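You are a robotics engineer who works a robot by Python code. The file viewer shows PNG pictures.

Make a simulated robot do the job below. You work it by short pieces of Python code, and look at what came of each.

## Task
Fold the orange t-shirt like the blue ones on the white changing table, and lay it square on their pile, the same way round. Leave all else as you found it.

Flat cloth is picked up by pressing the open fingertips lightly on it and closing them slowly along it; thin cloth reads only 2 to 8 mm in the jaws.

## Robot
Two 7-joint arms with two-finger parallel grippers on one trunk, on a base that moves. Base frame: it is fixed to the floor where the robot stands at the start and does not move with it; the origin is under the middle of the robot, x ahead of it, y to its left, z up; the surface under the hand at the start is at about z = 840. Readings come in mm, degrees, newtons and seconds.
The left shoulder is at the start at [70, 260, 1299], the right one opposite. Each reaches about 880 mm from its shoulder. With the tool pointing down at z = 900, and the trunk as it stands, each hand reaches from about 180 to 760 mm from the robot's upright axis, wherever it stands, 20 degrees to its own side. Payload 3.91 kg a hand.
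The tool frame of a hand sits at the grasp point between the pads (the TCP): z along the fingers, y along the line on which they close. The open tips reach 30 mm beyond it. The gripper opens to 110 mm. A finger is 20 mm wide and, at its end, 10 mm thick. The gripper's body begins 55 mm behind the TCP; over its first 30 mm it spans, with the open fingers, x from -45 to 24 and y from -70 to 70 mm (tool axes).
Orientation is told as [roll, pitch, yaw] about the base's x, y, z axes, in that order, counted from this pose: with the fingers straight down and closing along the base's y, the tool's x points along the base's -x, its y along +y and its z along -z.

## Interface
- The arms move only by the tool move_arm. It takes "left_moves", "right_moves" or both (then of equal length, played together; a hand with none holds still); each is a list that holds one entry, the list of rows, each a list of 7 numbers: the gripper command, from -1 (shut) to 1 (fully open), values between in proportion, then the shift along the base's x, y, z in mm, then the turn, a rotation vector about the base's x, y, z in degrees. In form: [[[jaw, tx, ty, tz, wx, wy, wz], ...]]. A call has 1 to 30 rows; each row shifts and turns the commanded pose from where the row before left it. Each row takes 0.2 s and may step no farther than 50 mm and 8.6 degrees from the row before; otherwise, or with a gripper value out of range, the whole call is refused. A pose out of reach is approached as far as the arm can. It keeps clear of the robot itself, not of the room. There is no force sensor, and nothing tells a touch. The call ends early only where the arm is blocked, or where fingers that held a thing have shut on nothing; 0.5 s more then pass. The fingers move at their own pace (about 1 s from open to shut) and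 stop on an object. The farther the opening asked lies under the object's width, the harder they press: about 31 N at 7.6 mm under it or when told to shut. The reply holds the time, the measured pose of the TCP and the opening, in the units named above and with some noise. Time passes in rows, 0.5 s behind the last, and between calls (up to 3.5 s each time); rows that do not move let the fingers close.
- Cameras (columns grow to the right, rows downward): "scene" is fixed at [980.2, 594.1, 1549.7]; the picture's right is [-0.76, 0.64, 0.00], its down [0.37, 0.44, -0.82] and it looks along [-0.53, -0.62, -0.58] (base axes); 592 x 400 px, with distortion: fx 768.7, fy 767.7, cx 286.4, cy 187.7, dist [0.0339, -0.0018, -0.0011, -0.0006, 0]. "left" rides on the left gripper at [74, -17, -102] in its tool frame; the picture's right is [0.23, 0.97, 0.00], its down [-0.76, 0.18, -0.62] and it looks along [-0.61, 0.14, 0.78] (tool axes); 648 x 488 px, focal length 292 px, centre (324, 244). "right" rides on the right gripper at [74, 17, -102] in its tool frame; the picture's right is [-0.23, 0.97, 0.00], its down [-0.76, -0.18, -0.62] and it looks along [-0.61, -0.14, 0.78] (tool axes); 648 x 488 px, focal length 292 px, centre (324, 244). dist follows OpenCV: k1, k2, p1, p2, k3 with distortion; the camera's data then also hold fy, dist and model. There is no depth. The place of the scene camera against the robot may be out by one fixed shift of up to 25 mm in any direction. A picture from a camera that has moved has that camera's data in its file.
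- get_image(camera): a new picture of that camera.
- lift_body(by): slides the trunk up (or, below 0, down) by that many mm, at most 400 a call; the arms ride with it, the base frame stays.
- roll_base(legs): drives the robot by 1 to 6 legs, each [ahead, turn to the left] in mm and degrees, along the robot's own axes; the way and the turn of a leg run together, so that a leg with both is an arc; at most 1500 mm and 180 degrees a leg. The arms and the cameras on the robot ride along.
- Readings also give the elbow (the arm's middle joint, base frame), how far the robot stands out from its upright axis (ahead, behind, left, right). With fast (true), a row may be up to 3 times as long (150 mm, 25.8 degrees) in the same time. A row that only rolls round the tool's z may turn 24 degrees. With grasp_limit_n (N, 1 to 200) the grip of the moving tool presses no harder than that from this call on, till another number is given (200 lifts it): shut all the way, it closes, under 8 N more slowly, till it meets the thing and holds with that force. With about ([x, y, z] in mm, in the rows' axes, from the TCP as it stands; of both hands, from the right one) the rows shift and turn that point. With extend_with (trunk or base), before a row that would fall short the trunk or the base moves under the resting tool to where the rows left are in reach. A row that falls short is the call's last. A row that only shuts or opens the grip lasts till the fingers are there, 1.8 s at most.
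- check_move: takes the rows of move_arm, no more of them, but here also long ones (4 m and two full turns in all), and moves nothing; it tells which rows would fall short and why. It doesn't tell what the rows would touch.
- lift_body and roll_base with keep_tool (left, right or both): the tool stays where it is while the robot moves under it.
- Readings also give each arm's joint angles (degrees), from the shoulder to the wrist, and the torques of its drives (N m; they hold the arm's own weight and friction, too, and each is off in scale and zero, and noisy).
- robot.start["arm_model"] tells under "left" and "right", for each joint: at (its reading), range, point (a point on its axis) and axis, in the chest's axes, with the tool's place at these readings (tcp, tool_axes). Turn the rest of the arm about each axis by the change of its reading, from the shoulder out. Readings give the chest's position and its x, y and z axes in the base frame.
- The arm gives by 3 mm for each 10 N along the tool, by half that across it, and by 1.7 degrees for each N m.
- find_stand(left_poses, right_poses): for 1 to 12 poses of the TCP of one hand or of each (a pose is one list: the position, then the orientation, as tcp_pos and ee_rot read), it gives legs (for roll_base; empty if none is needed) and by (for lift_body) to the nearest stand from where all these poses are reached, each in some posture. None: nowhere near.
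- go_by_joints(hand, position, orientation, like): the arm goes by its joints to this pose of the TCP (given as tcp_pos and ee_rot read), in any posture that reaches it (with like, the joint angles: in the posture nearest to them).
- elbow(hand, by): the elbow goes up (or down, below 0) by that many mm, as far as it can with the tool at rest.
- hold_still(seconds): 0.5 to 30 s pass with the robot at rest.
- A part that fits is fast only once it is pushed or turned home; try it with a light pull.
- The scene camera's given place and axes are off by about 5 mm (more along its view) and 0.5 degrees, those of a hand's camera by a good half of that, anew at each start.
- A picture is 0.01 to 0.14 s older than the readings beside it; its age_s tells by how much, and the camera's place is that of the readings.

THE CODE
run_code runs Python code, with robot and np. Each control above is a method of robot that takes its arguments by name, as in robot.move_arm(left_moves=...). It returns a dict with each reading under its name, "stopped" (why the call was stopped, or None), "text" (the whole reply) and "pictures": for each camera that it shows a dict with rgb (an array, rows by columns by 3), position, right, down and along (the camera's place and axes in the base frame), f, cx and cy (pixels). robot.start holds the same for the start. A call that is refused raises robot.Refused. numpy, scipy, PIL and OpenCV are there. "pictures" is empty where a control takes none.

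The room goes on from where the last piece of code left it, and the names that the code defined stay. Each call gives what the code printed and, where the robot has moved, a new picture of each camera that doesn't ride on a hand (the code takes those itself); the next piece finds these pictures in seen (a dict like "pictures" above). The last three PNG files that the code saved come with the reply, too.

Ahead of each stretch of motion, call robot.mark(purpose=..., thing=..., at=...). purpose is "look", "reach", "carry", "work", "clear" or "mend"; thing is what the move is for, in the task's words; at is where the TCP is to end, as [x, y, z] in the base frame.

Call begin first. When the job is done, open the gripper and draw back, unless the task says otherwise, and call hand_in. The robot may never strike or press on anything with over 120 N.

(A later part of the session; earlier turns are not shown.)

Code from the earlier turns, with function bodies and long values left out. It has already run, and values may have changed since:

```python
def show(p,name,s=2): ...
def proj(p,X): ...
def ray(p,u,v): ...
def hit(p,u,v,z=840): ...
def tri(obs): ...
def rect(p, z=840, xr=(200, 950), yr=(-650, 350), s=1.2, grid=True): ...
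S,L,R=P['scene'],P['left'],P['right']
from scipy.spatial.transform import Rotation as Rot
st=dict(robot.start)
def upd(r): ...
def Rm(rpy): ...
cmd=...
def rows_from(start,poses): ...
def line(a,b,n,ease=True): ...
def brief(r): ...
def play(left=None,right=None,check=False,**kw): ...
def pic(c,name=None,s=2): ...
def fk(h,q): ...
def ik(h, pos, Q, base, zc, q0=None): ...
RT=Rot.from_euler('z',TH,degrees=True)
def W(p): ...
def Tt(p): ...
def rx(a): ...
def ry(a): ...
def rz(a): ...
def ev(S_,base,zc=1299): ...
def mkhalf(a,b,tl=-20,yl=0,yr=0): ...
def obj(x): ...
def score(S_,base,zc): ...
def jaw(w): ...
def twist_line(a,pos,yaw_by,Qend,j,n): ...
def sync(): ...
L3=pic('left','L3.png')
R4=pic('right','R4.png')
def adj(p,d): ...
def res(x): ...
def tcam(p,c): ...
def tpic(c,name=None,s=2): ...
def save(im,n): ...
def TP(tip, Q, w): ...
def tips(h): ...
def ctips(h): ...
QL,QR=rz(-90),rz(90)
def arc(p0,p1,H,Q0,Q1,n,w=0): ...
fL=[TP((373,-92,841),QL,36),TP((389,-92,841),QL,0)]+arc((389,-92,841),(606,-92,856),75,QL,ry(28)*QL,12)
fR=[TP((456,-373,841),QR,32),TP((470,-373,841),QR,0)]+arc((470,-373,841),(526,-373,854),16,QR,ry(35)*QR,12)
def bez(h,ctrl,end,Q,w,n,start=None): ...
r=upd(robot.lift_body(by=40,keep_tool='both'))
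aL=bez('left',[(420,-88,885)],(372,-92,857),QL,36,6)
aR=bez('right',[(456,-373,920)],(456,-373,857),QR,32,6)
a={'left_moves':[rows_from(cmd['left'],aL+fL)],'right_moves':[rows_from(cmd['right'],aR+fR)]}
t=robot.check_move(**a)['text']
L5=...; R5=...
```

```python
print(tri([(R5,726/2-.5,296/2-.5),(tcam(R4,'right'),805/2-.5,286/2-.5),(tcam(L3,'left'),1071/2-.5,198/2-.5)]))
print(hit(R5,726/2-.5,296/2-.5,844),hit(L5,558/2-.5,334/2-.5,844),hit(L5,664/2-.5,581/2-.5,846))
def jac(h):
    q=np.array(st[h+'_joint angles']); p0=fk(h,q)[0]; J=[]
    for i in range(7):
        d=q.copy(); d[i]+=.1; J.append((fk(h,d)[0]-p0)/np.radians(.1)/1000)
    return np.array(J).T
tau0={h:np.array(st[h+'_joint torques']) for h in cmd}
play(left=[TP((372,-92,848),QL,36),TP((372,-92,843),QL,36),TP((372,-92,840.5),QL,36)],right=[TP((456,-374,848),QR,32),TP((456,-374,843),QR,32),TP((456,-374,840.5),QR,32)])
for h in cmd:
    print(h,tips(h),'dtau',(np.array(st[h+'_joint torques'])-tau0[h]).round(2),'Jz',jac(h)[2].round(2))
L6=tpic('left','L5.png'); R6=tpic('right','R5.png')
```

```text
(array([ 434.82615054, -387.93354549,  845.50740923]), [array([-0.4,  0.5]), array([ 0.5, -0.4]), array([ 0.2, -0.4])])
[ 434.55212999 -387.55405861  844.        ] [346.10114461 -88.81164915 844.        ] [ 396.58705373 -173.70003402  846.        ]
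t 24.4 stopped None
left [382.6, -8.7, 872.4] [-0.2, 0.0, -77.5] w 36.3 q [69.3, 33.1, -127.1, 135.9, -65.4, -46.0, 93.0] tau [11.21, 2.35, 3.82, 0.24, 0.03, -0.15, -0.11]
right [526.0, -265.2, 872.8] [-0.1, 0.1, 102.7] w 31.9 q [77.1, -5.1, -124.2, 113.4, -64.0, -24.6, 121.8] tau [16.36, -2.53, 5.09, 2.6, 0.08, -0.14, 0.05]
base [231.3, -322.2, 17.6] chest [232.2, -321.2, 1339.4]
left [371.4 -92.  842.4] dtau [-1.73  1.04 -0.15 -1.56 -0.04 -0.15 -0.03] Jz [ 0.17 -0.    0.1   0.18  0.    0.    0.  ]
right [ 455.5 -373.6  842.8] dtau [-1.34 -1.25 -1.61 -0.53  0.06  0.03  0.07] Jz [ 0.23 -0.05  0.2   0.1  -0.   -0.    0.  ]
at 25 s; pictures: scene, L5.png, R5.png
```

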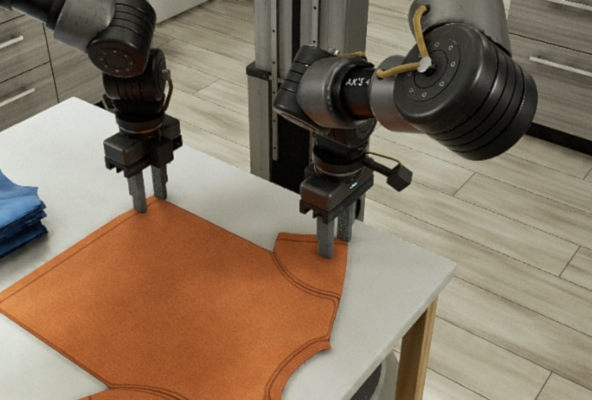

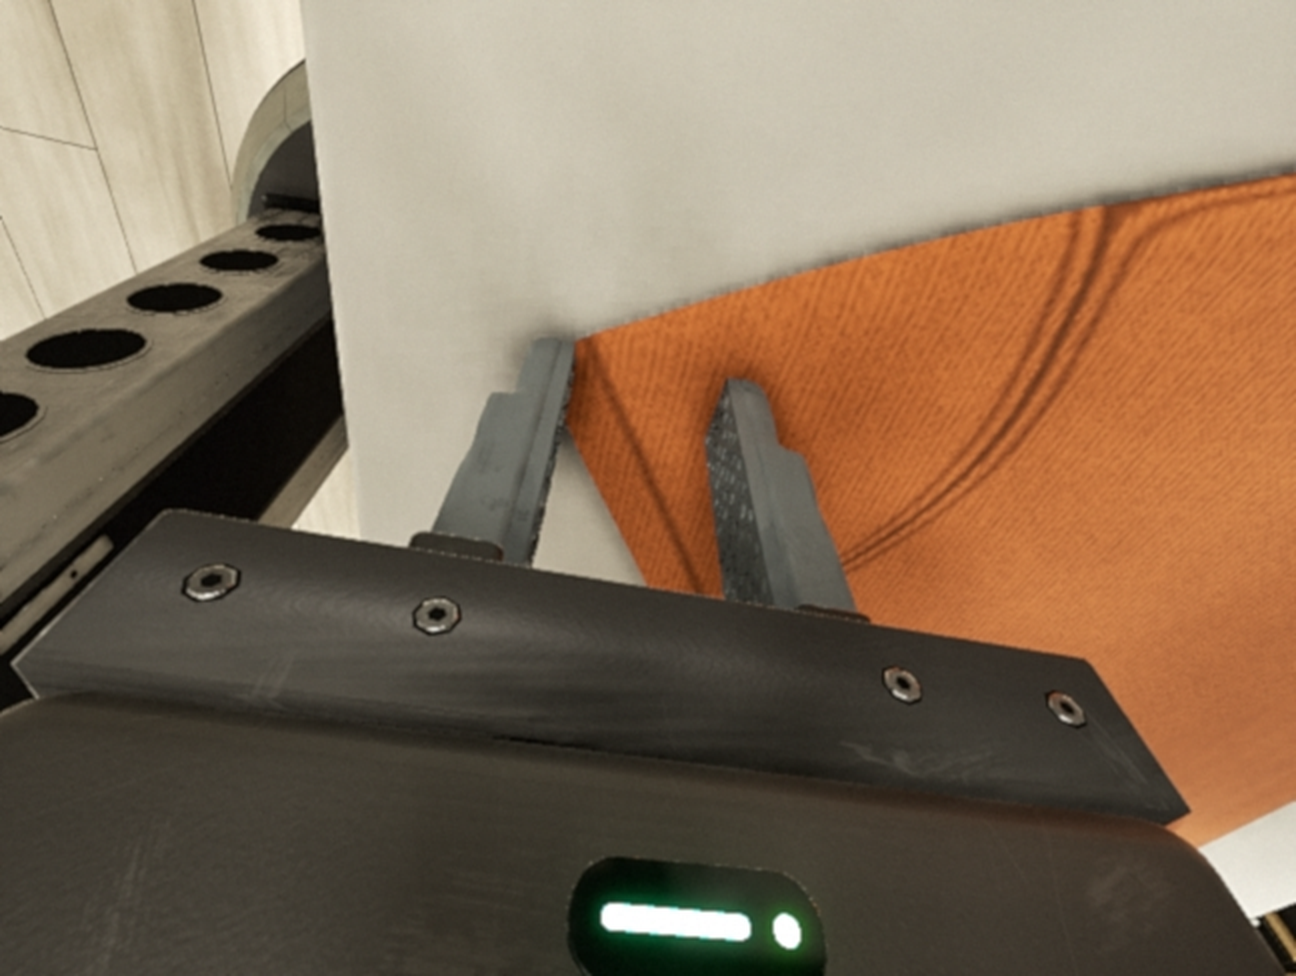

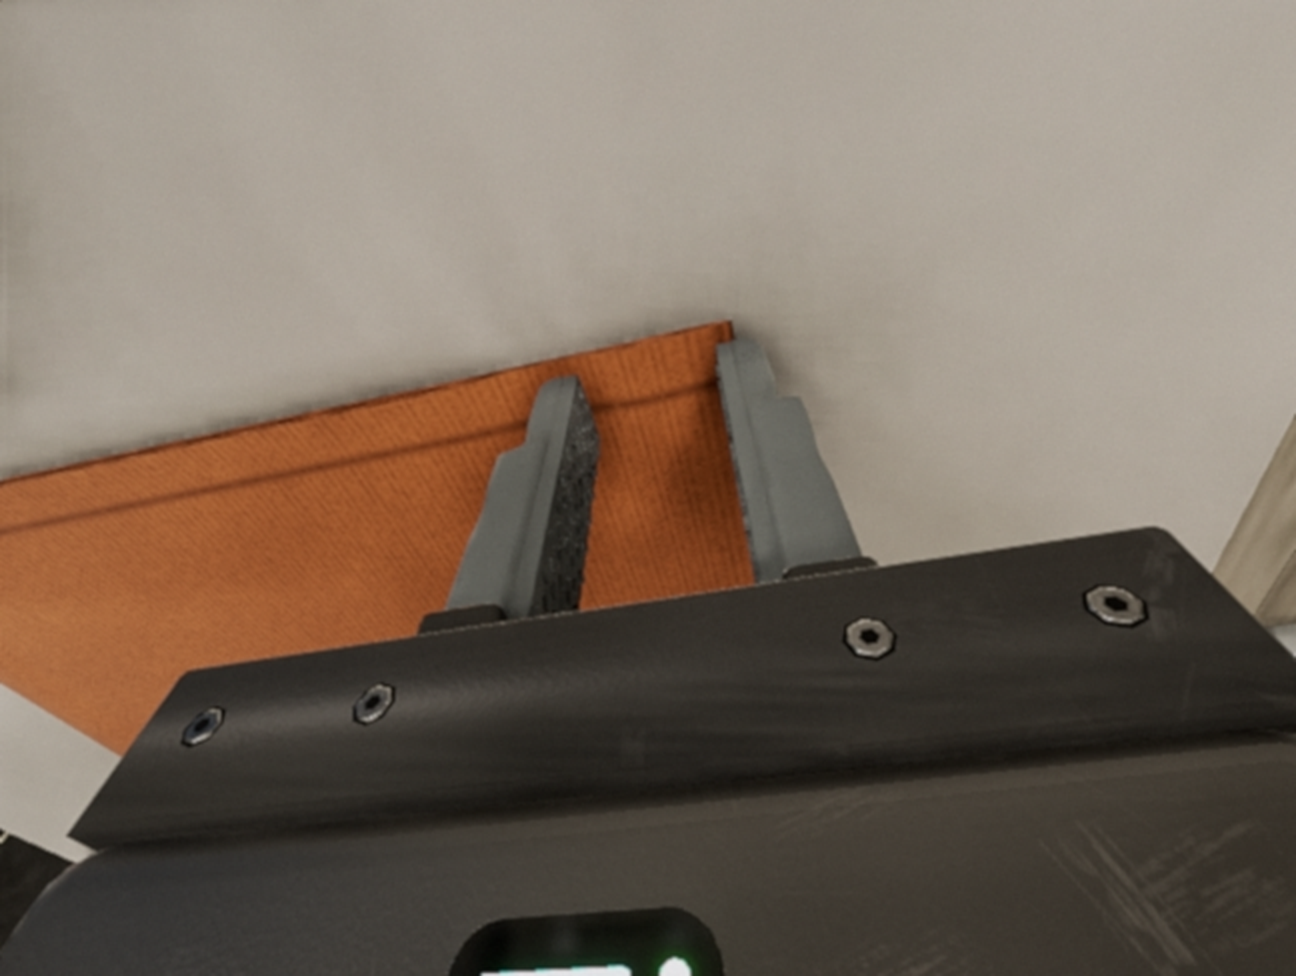

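```python
def pinch(c,dirn,Q,w0,n=6,keep=0.9,dz=0):
    out=[]; c=np.array(c,float); d=np.array(dirn,float)
    for i in range(1,n+1):
        w=w0*(1-i/n); out.append(TP(c+d*keep*(w0-max(w,4))/2+[0,0,dz*i/n],Q,w))
    out.append(out[-1]); return out
robot.mark(purpose='work',thing='orange t-shirt: pinch the near side',at=list(W((386,-92,871))))
play(left=pinch((372,-92,840.5),(1,0,0),QL,36,dz=.5),right=pinch((456,-374,840.5),(1,0,0),QR,32,dz=.5))
print(tips('left'),tips('right'))
L6=tpic('left','L5.png'); R6=tpic('right','R5.png')
```

```text
t 27.1 stopped None
left [396.0, -5.8, 872.6] [0.0, -0.1, -77.7] w 3.4 q [70.2, 33.9, -125.8, 134.4, -64.7, -43.8, 90.2] tau [12.63, 2.03, 4.04, 0.17, -0.15, -0.24, 0.05]
right [538.5, -263.2, 873.1] [0.0, -0.1, 102.8] w 3.6 q [77.7, -3.7, -123.8, 112.1, -63.2, -23.5, 118.8] tau [17.94, -1.62, 5.6, 2.81, -0.27, -0.48, 0.1]
base [231.3, -322.2, 17.6] chest [231.9, -321.5, 1339.2]
[385.2 -92.1 842.6] [ 468.1 -374.3  843.1]
at 27 s; pictures: scene, L5.png, R5.png
```

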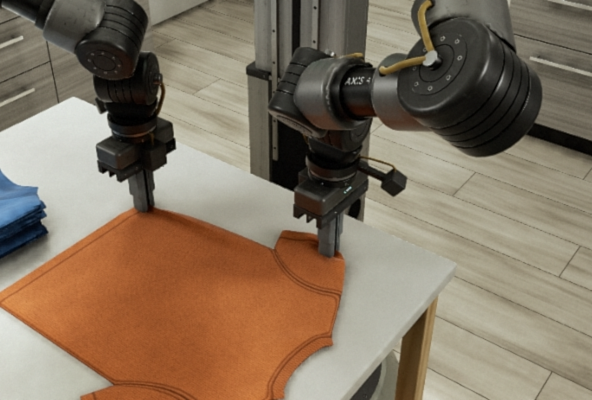

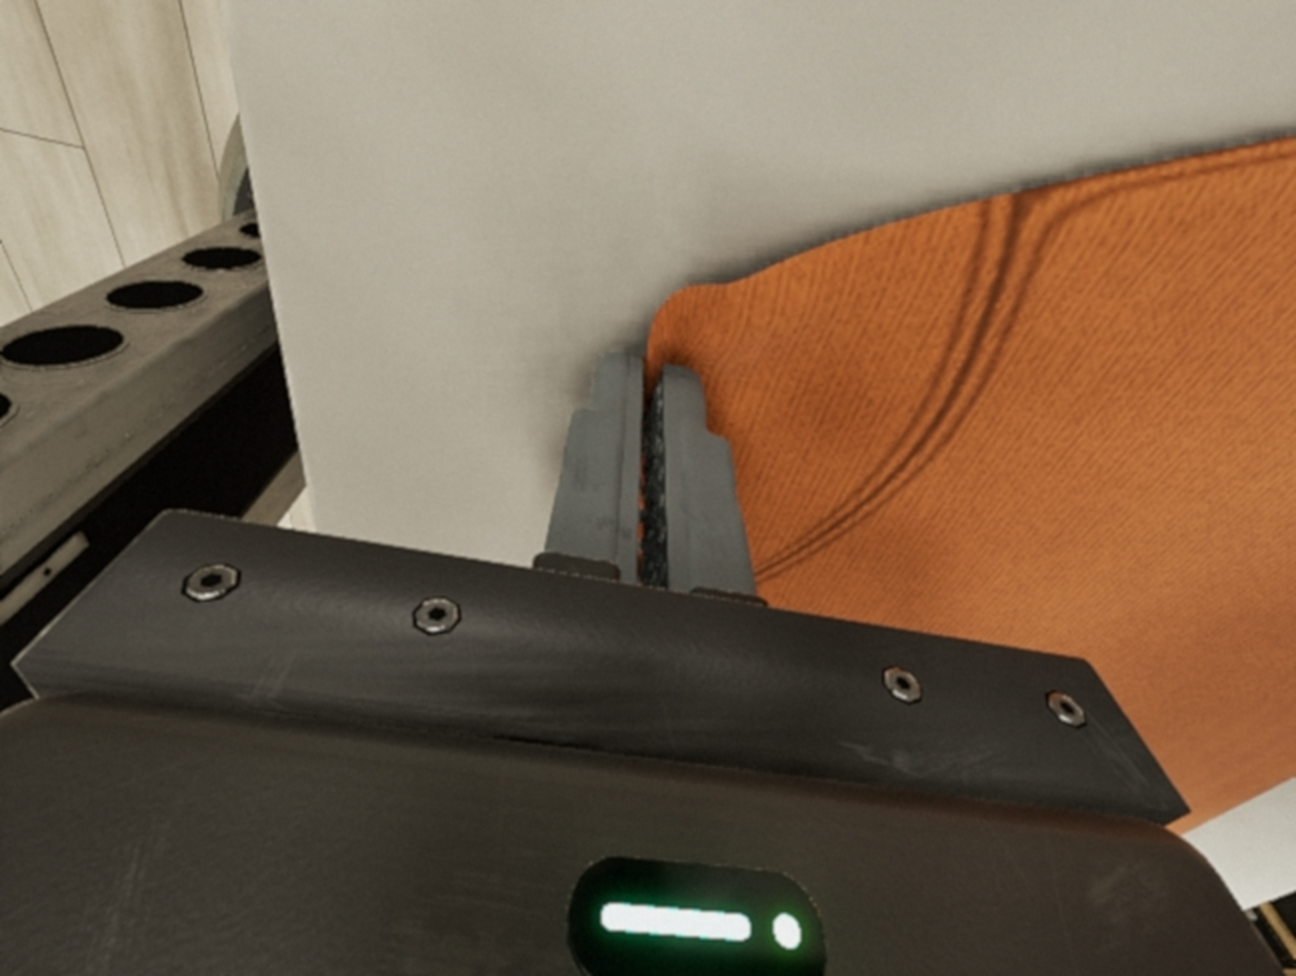

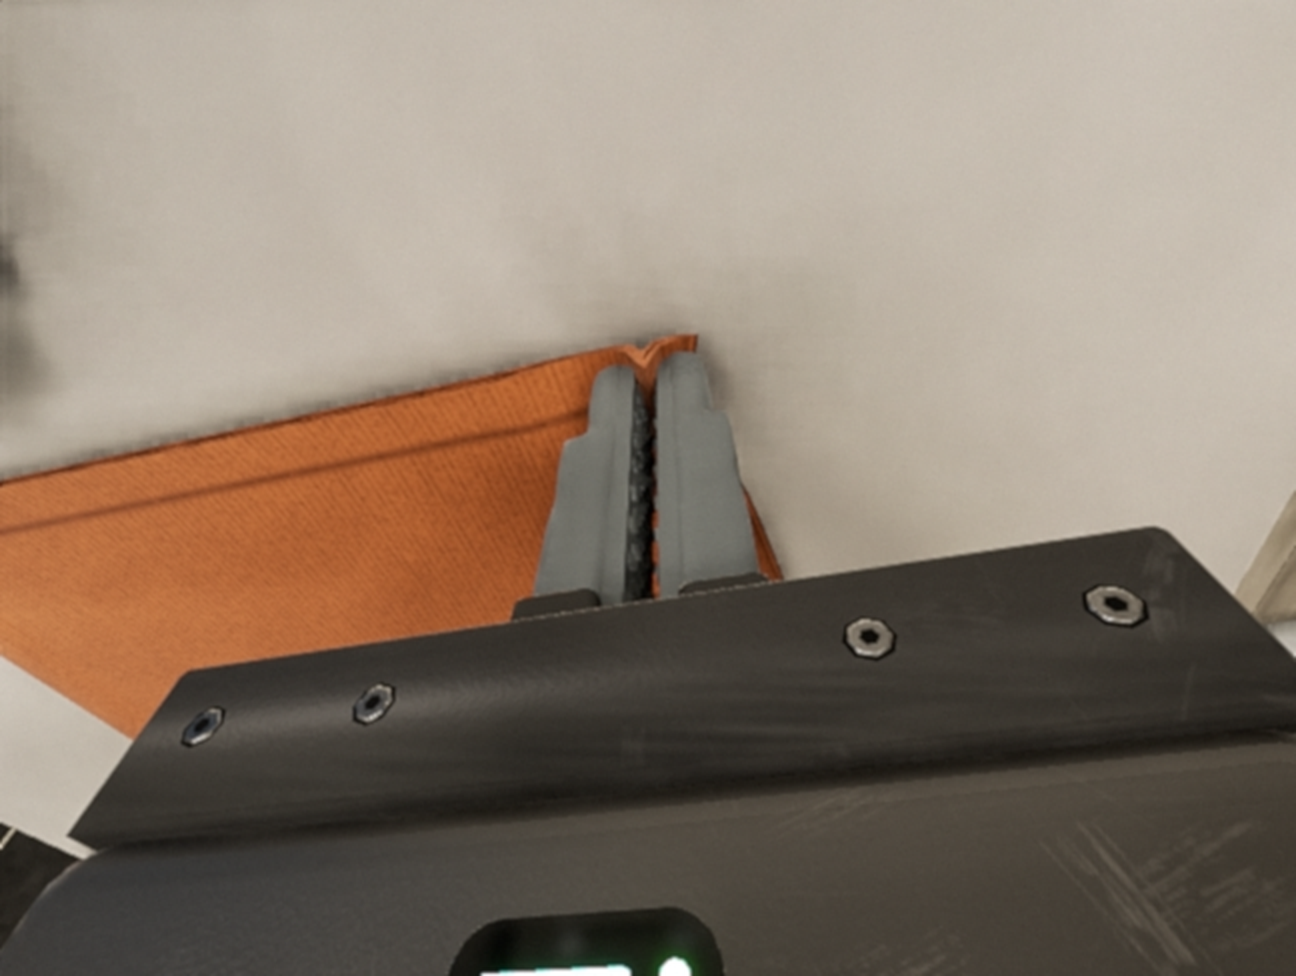

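```python
def sc(): return tpic('scene')
A=rect(tcam(S,'scene'),z=845,xr=(320,850),yr=(-420,60),s=1.6); S2=sc(); B=rect(S2,z=845,xr=(320,850),yr=(-420,60),s=1.6)
save(np.hstack([A,B]),'a.png')
```

```text
at 27 s; pictures: a.png
```

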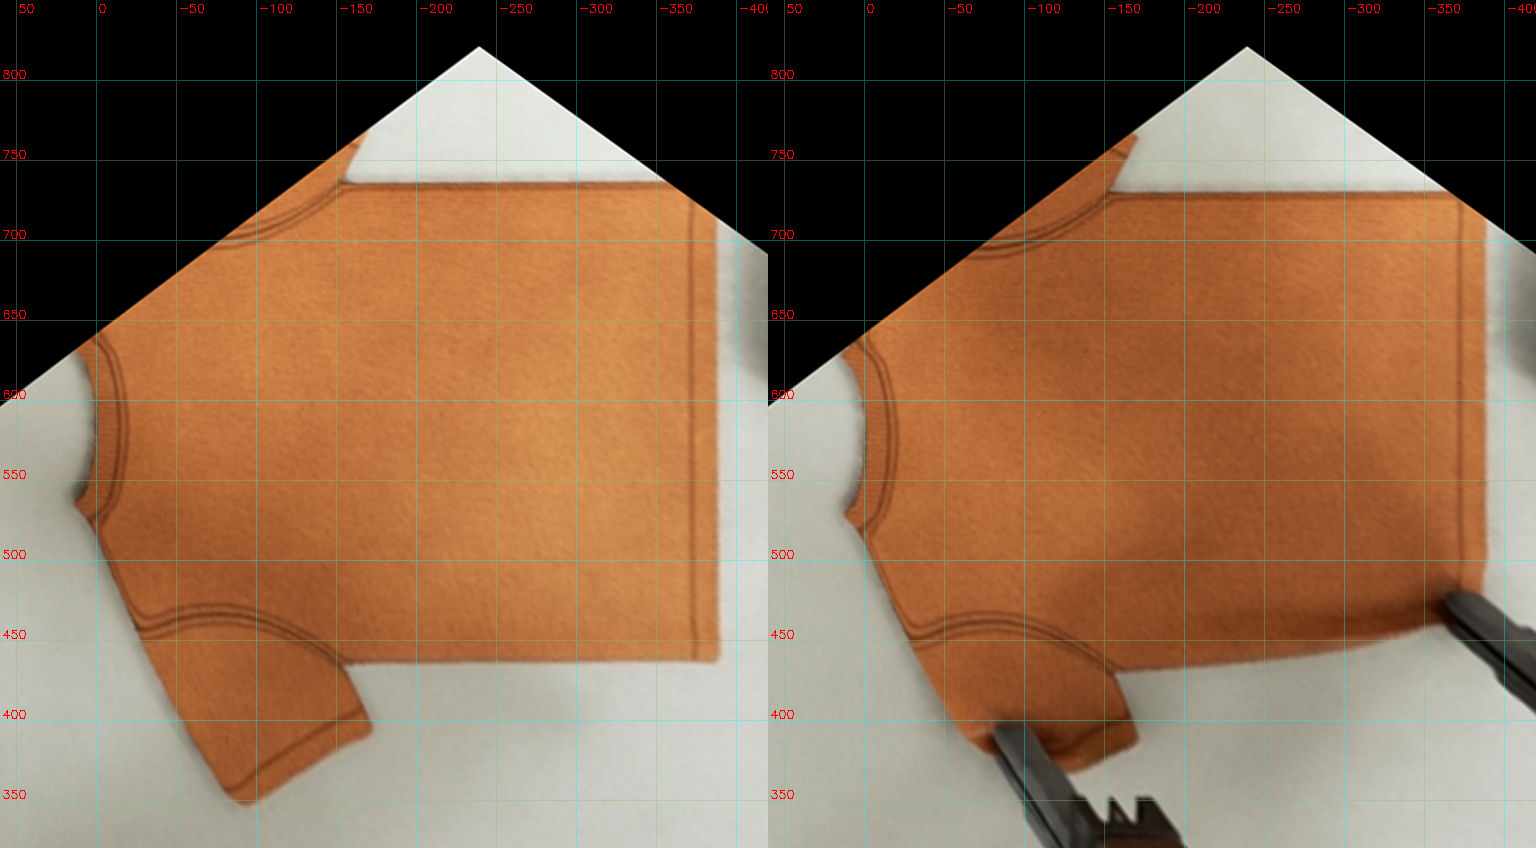

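```python
fL=arc(ctips('left')+[0,0,2],(602,-92,858),72,QL,ry(26)*QL,12)
fR=arc(ctips('right')+[0,0,2],(521,-374,855),17,QR,ry(35)*QR,12)
play(left=fL,right=fR,check=True)
robot.mark(purpose='work',thing='orange t-shirt: fold the near side in',at=list(fL[-1][0]))
play(left=fL,right=fR)
print(tips('left'),tips('right'))
L6=tpic('left','L5.png'); R6=tpic('right','R5.png')
S2=sc(); save(rect(S2,z=848,xr=(420,800),yr=(-420,60),s=2.2),'a.png')
```

```text
every row is in reach
t 30.1 stopped None
left [619.8, 43.6, 885.5] [-25.7, 0.0, -77.5] w 3.2 q [81.1, 15.4, -123.4, 68.8, -70.5, 23.9, 48.0] tau [21.0, 0.47, 5.7, -3.48, -0.54, -0.04, 0.08]
right [606.2, -247.3, 880.4] [34.9, 0.0, 102.5] w 3.6 q [77.3, 0.2, -121.0, 76.2, -61.7, 29.3, 82.1] tau [23.16, -1.13, 6.94, 1.45, -0.27, 0.3, 0.11]
base [231.3, -322.2, 17.6] chest [232.4, -321.0, 1340.2]
[601.4 -92.6 858.5] [ 520.5 -373.6  855.8]
at 30 s; pictures: scene, L5.png, R5.png, a.png
```

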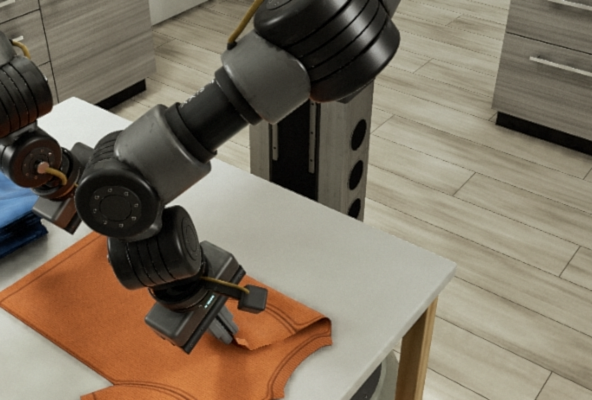

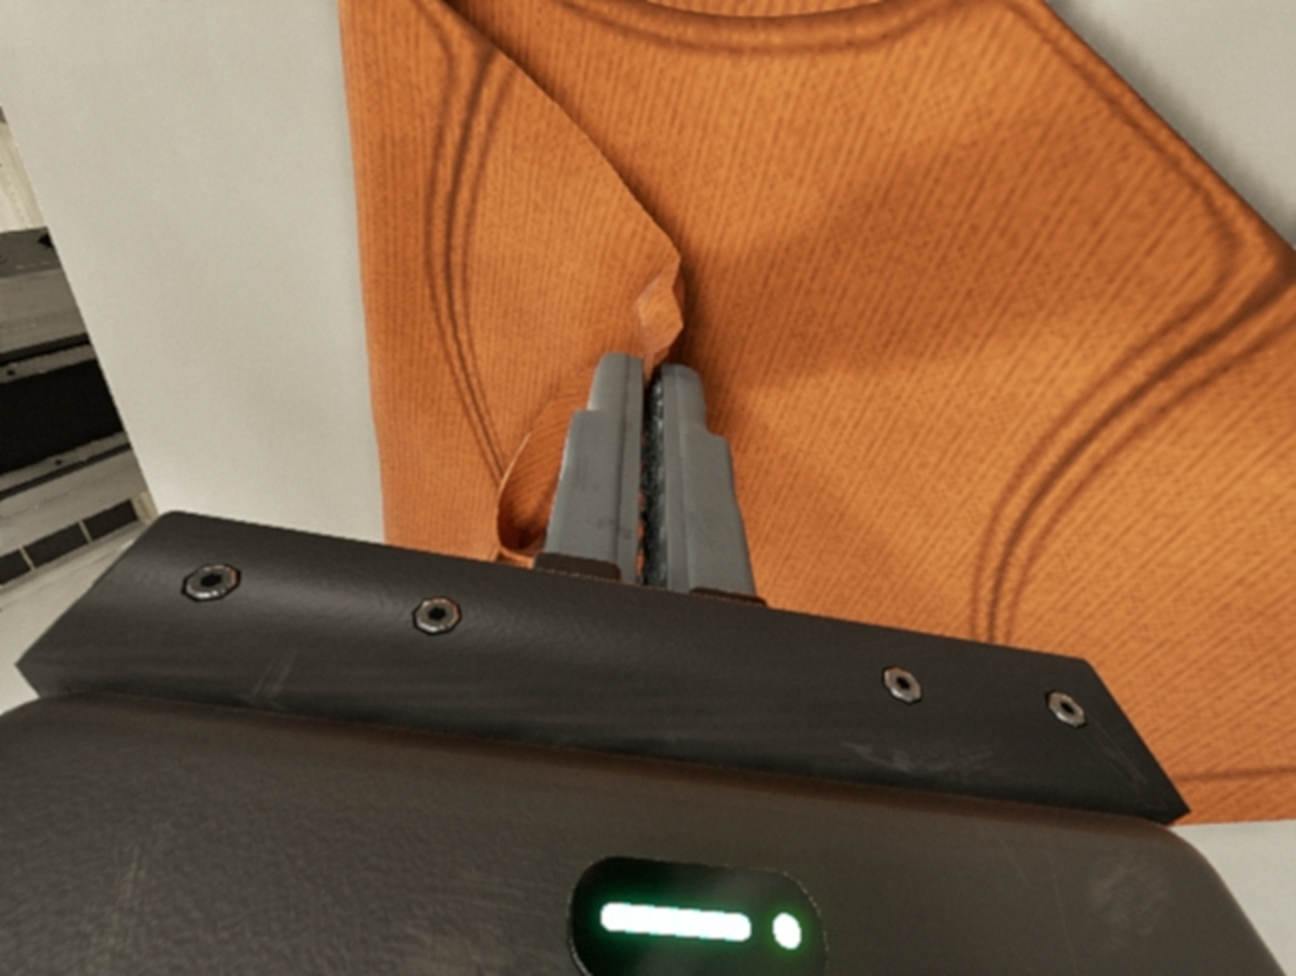

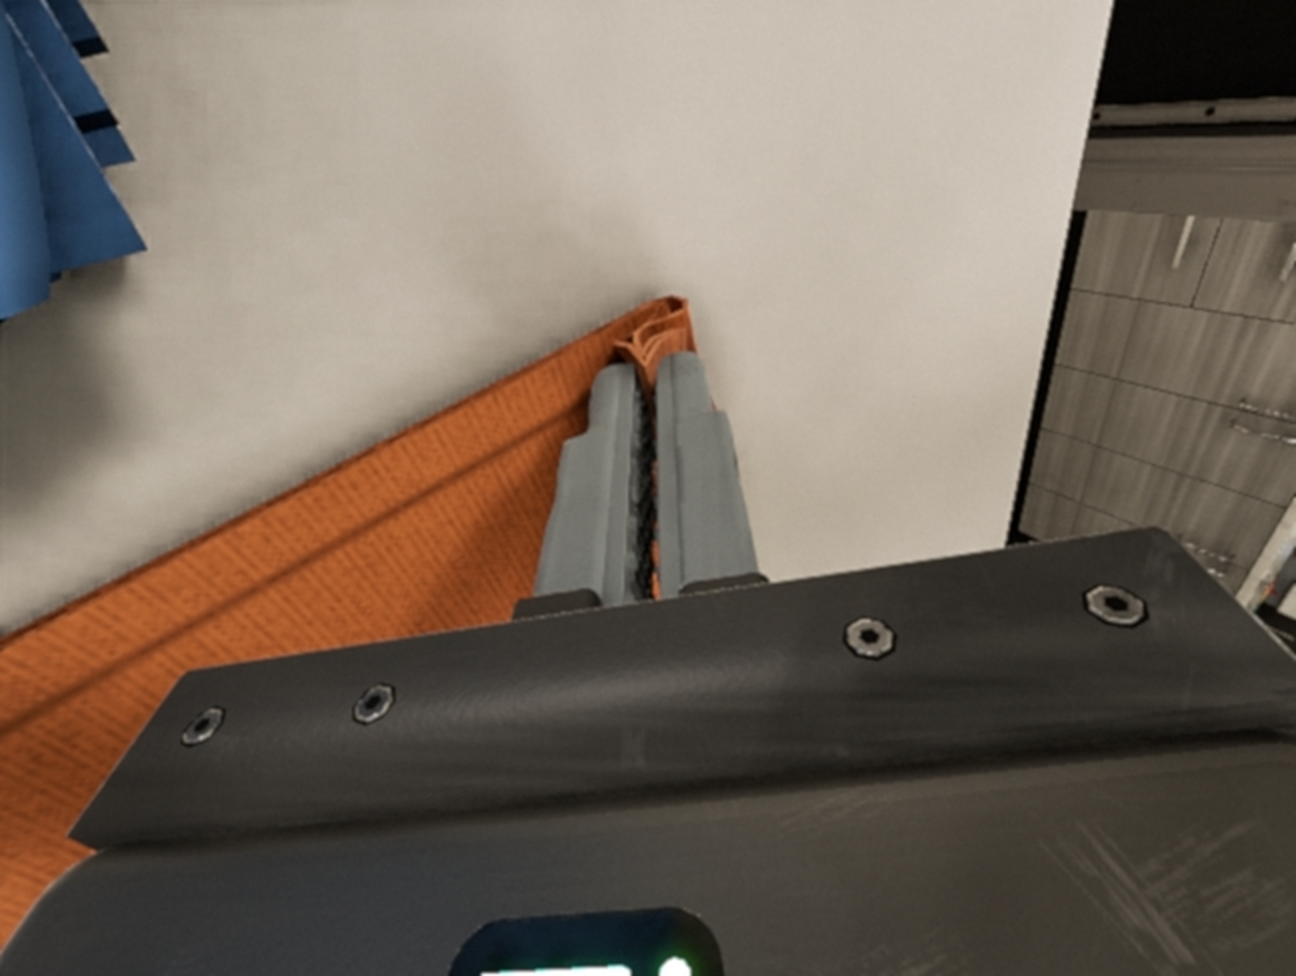

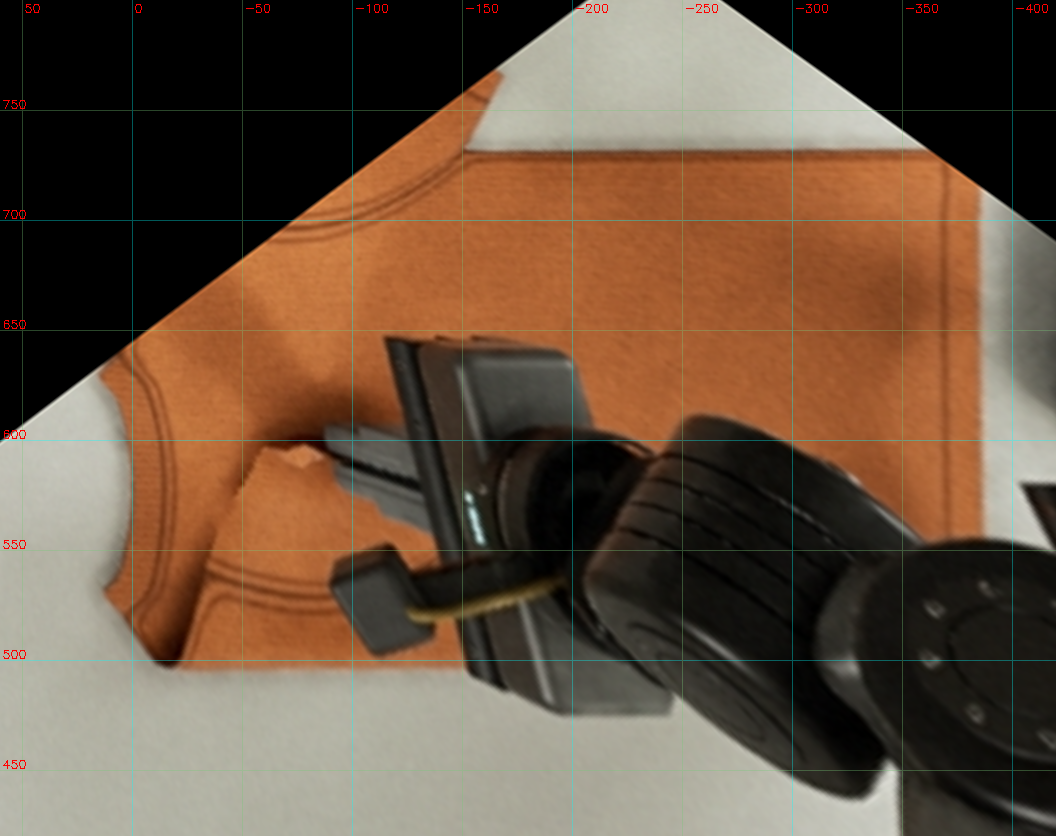

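```python
def hitv(p,u,v,vv):
    d=ray(p,u,v); return p['position']+d*(vv-p['position'][1])/d[1]
print(hitv(R6,688/2,303/2,-387),hitv(R6,670/2,296/2,-387))
QL1,QR1=ry(26)*QL,ry(35)*QR
rl=[TP((604,-92,860),QL1,12),TP((609,-92,863),QL1,24),TP((618,-92,866),QL1,34),TP((634,-92,870),QL1,36),TP((652,-92,882),ry(22)*QL,36),TP((672,-92,905),ry(16)*QL,36),TP((690,-92,930),ry(10)*QL,36)]
rr=[TP((523,-374,857),QR1,12),TP((527,-374,861),QR1,22),TP((535,-374,864),QR1,30),TP((550,-374,868),QR1,32),TP((568,-373,882),ry(28)*QR,32),TP((590,-371,905),ry(20)*QR,32),TP((612,-368,930),ry(12)*QR,32)]
play(left=rl,right=rr,check=True)
```

```text
[ 501.37895508 -387.          849.77252578] [ 500.81433576 -387.          841.06932167]
every row is in reach
at 30 s; pictures: scene
```

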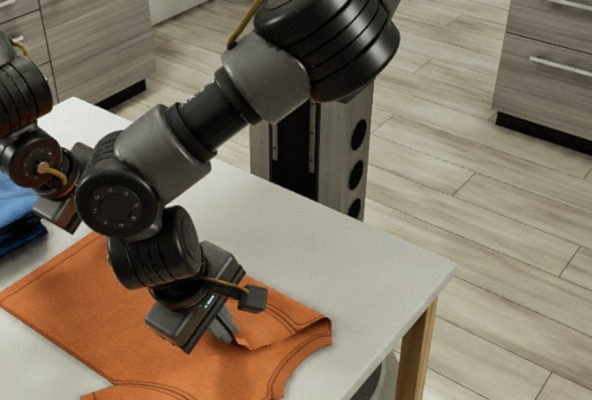

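```python
robot.mark(purpose='clear',thing='orange t-shirt, near side',at=list(rl[-1][0]))
play(left=rl,right=rr)
L7=tpic('left','L5.png'); R7=tpic('right','R5.png')
S2=sc(); save(rect(S2,z=848,xr=(420,800),yr=(-420,60),s=2.2),'a.png')
```

```text
t 32.0 stopped None
left [697.8, 61.5, 960.9] [-9.8, 0.1, -77.5] w 37.0 q [91.0, 18.2, -120.6, 74.1, -67.3, 16.6, 51.4] tau [21.19, -0.76, 6.2, -5.49, -0.19, -0.01, -0.06]
right [682.9, -224.1, 960.1] [12.1, 0.0, 102.5] w 32.6 q [90.7, 2.8, -117.6, 88.8, -62.2, 13.3, 91.3] tau [23.9, -0.44, 7.86, 0.14, -0.14, 0.09, 0.01]
base [231.3, -322.2, 17.6] chest [232.3, -321.2, 1339.7]
at 32 s; pictures: scene, L5.png, R5.png, a.png
```

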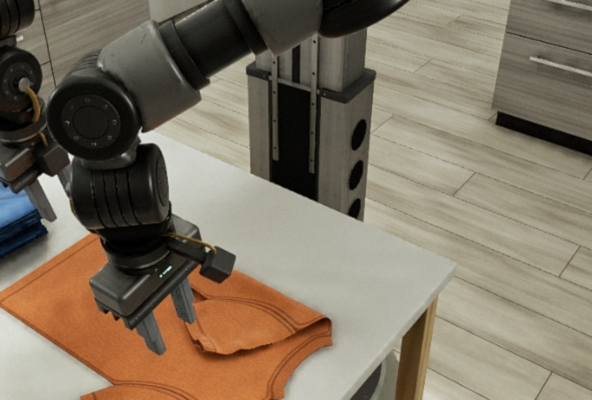

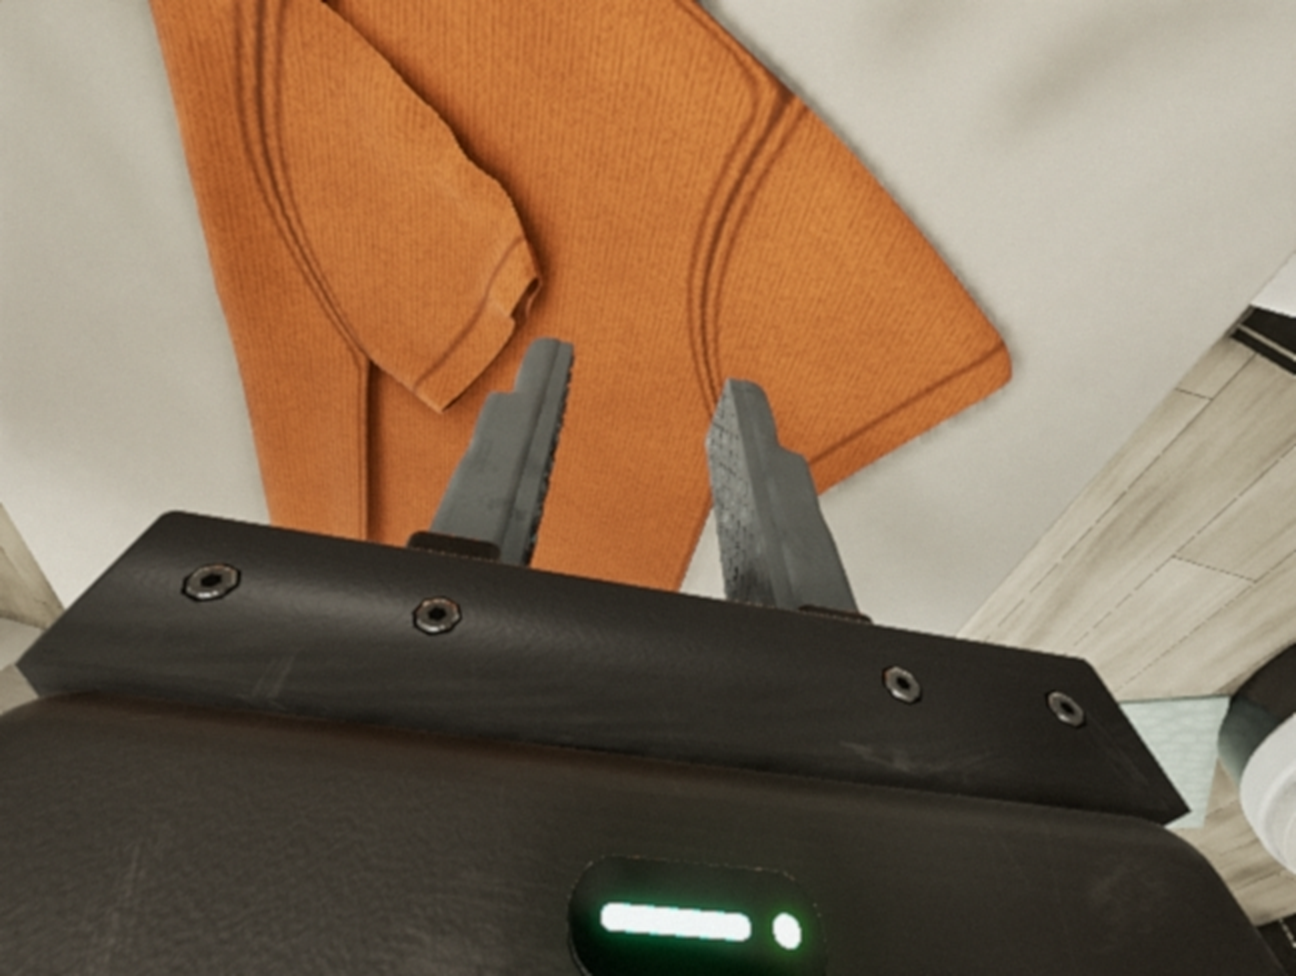

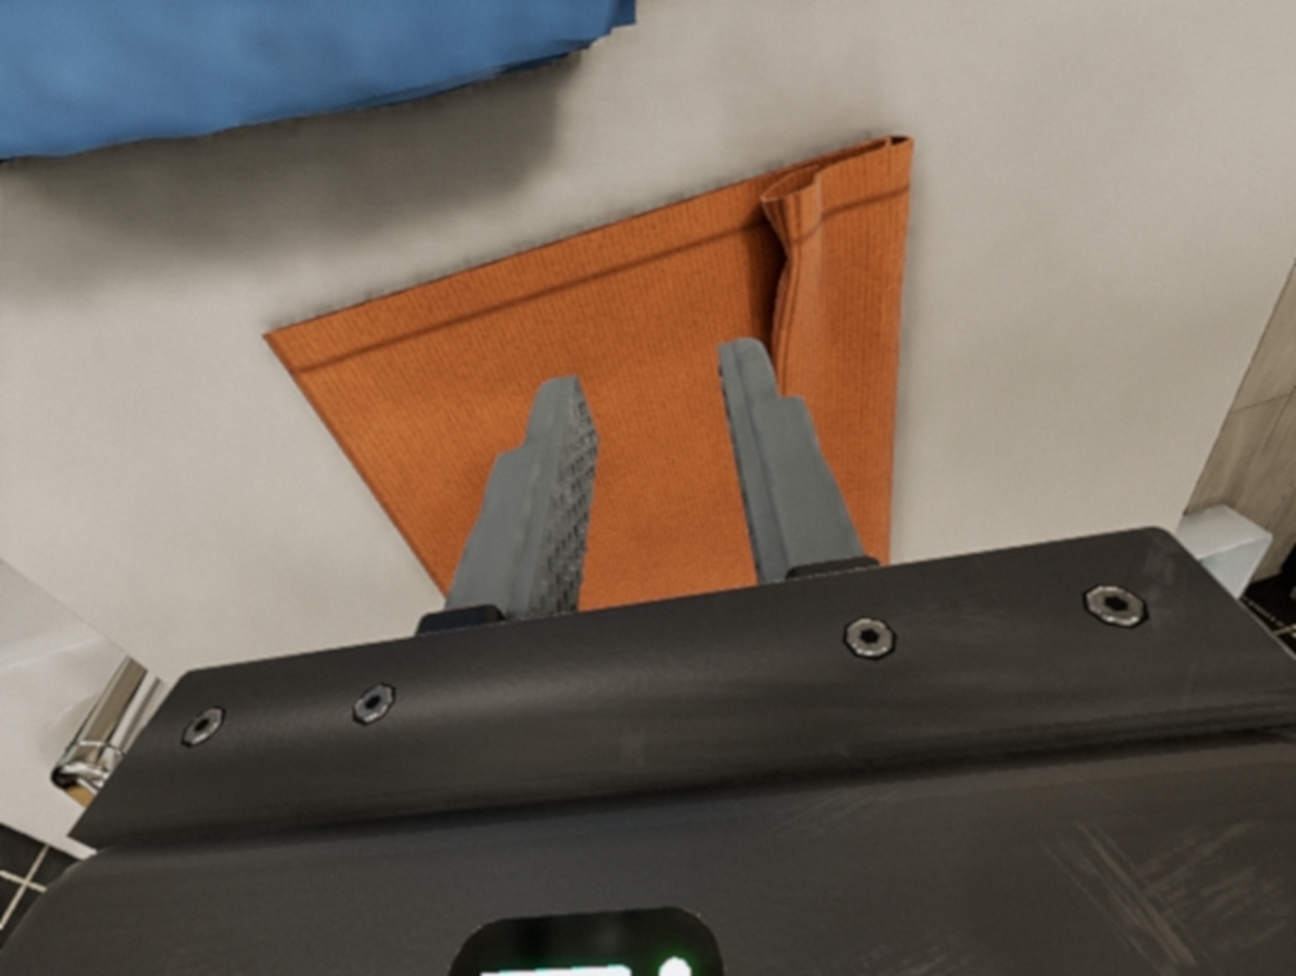

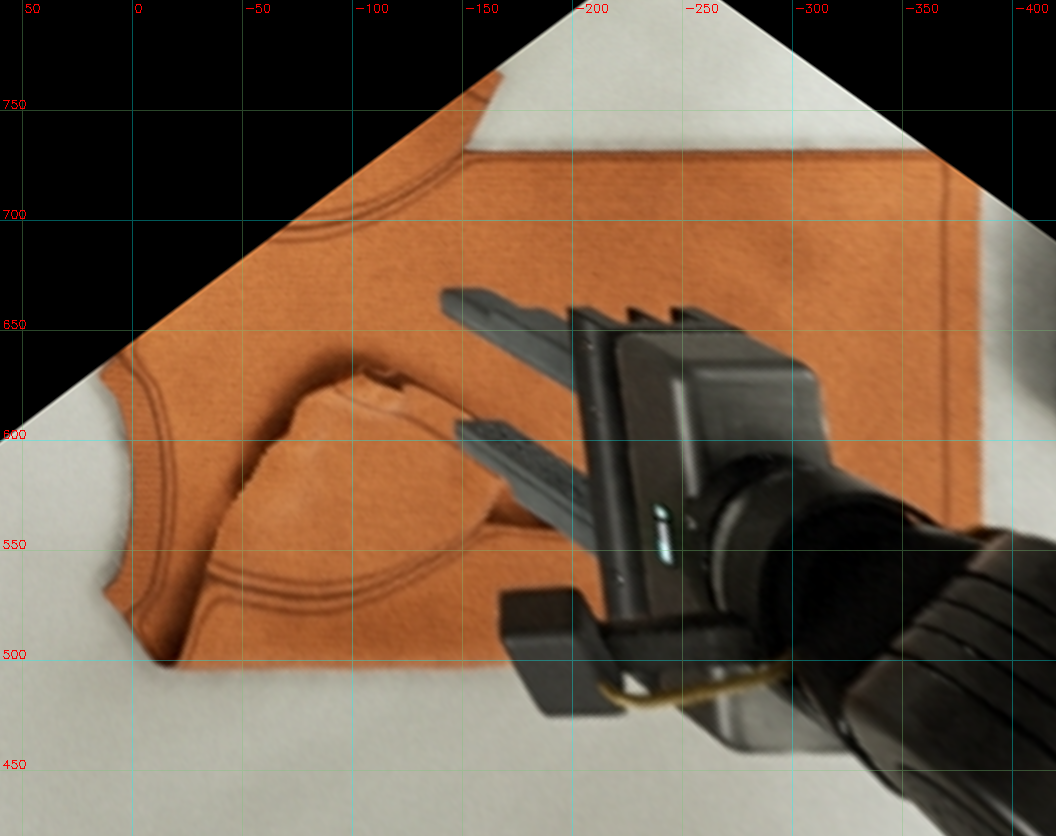

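```python
save(np.hstack([rect(L7,z=845,xr=(470,850),yr=(-260,0),s=2.5),rect(R7,z=845,xr=(470,850),yr=(-420,-200),s=2.5)]),'a.png')
print(hit(R7,262/2-.5,334/2-.5,844),hit(L7,1012/2-.5,375/2-.5,844),hit(L7,1006/2-.5,345/2-.5,844),hit(R7,912/2-.5,139/2-.5,848))
aL=bez('left',[(780,-92,925)],(789,-91,857),QL,36,6); aR=bez('right',[(700,-372,925)],(708,-373,857),QR,32,6)
fL=[TP((789,-92,841),QL,36),TP((775,-92,841),QL,0)]+arc((775,-92,841),(552,-92,864),72,QL,ry(-26)*QL,12)
fR=[TP((708,-373,841),QR,32),TP((695,-373,841),QR,0)]+arc((695,-373,841),(640,-373,855),17,QR,ry(-35)*QR,12)
play(left=aL+fL,right=aR+fR,check=True)
```

```text
[ 730.31265389 -386.7435887   844.        ] [815.68139806 -88.62588047 844.        ] [807.25328618 -78.91793797 844.        ] [ 495.13032731 -385.95926265  848.        ]
every row is in reach
at 32 s; pictures: scene, a.png
```

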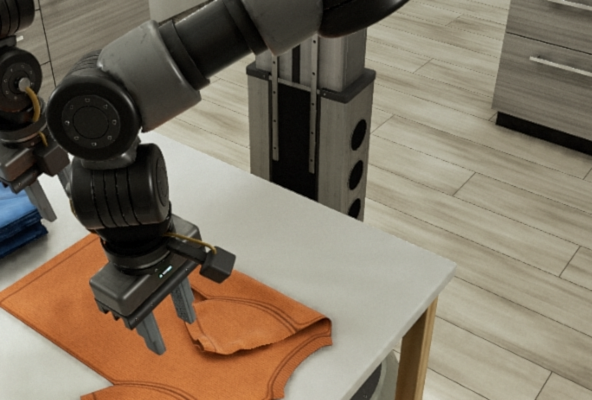

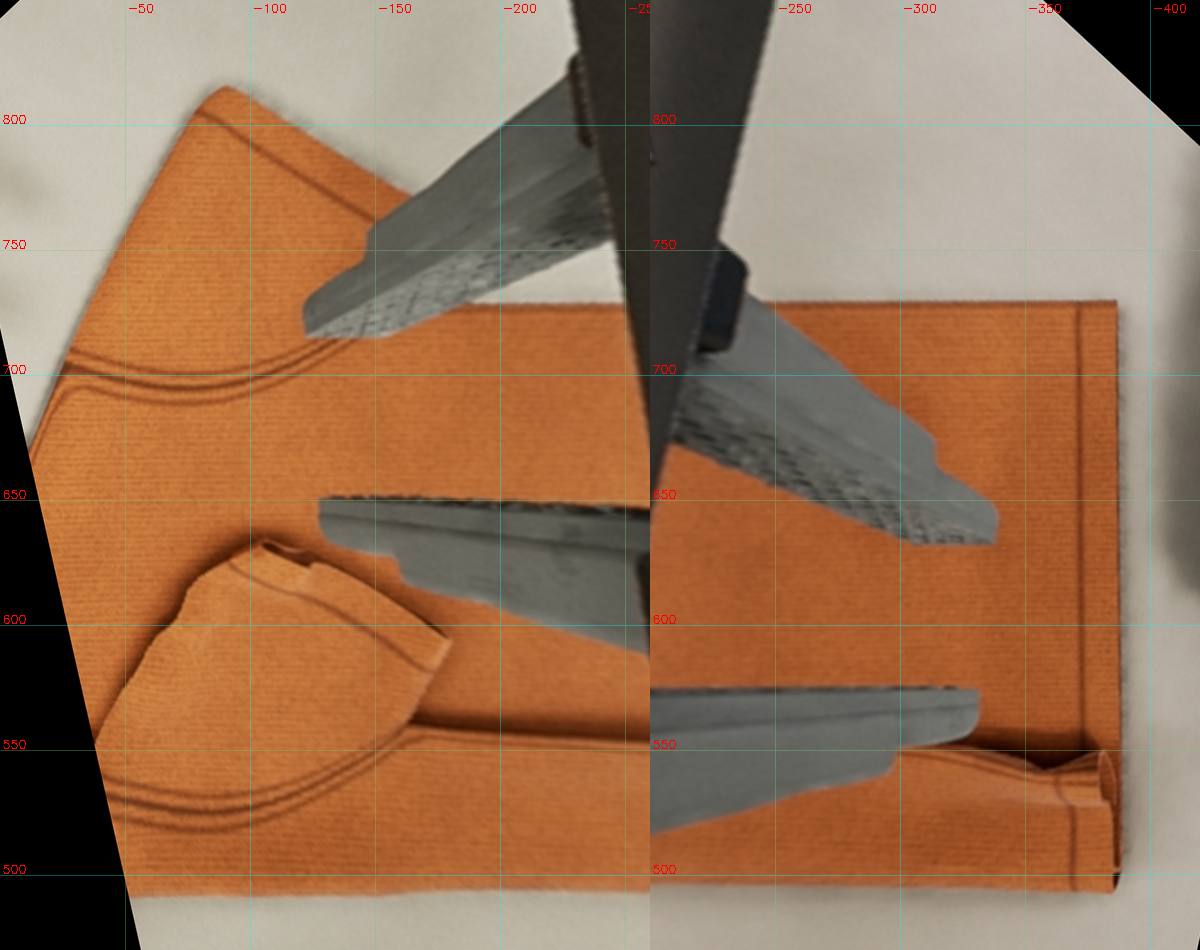

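```python
def pinch(c,dirn,Q,w0,n=6,keep=1.0,dz=0,wend=4):
    out=[]; c=np.array(c,float); d=np.array(dirn,float)
    for i in range(0,n+1):
        w=w0*(1-i/n); wa=max(wend,w0*(1-(i+1)/n))
        out.append(TP(c+d*keep*(w0-wa)/2+[0,0,dz*i/n],Q,w))
    out.append(out[-1]); return out
aL=bez('left',[(785,-92,935)],(788.5,-91,850),QL,36,7)+[TP((788.5,-91,843),QL,36),TP((788.5,-91,840.5),QL,36),TP((788.5,-91,840.5),QL,36)]
aR=bez('right',[(705,-371,935)],(708.5,-373,850),QR,32,7)+[TP((708.5,-373,843),QR,32),TP((708.5,-373,840.5),QR,32),TP((708.5,-373,840.5),QR,32)]
robot.mark(purpose='reach',thing='orange t-shirt, far sleeve and hem corner',at=list(aL[-1][0]))
play(left=aL[:-1],right=aR[:-1]); print(tips('left'),tips('right'))
L8=tpic('left','L5.png'); R8=tpic('right','R5.png')
```

```text
t 34.8 stopped None
left [788.3, 82.7, 872.5] [0.1, 0.0, -77.4] w 35.8 q [78.1, 4.0, -129.1, 35.0, -54.7, 23.2, 37.7] tau [22.22, -0.59, 3.22, -5.62, -0.07, -0.22, 0.07]
right [772.1, -210.0, 872.7] [0.0, -0.2, 102.5] w 32.5 q [82.2, -1.9, -126.0, 66.3, -53.7, 6.3, 78.1] tau [21.81, -1.06, 5.27, 0.36, 0.11, -0.2, 0.09]
base [231.3, -322.2, 17.6] chest [231.8, -321.3, 1341.5]
[787.4 -91.3 842.5] [ 707.7 -373.3  842.7]
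at 35 s; pictures: scene, L5.png, R5.png
```

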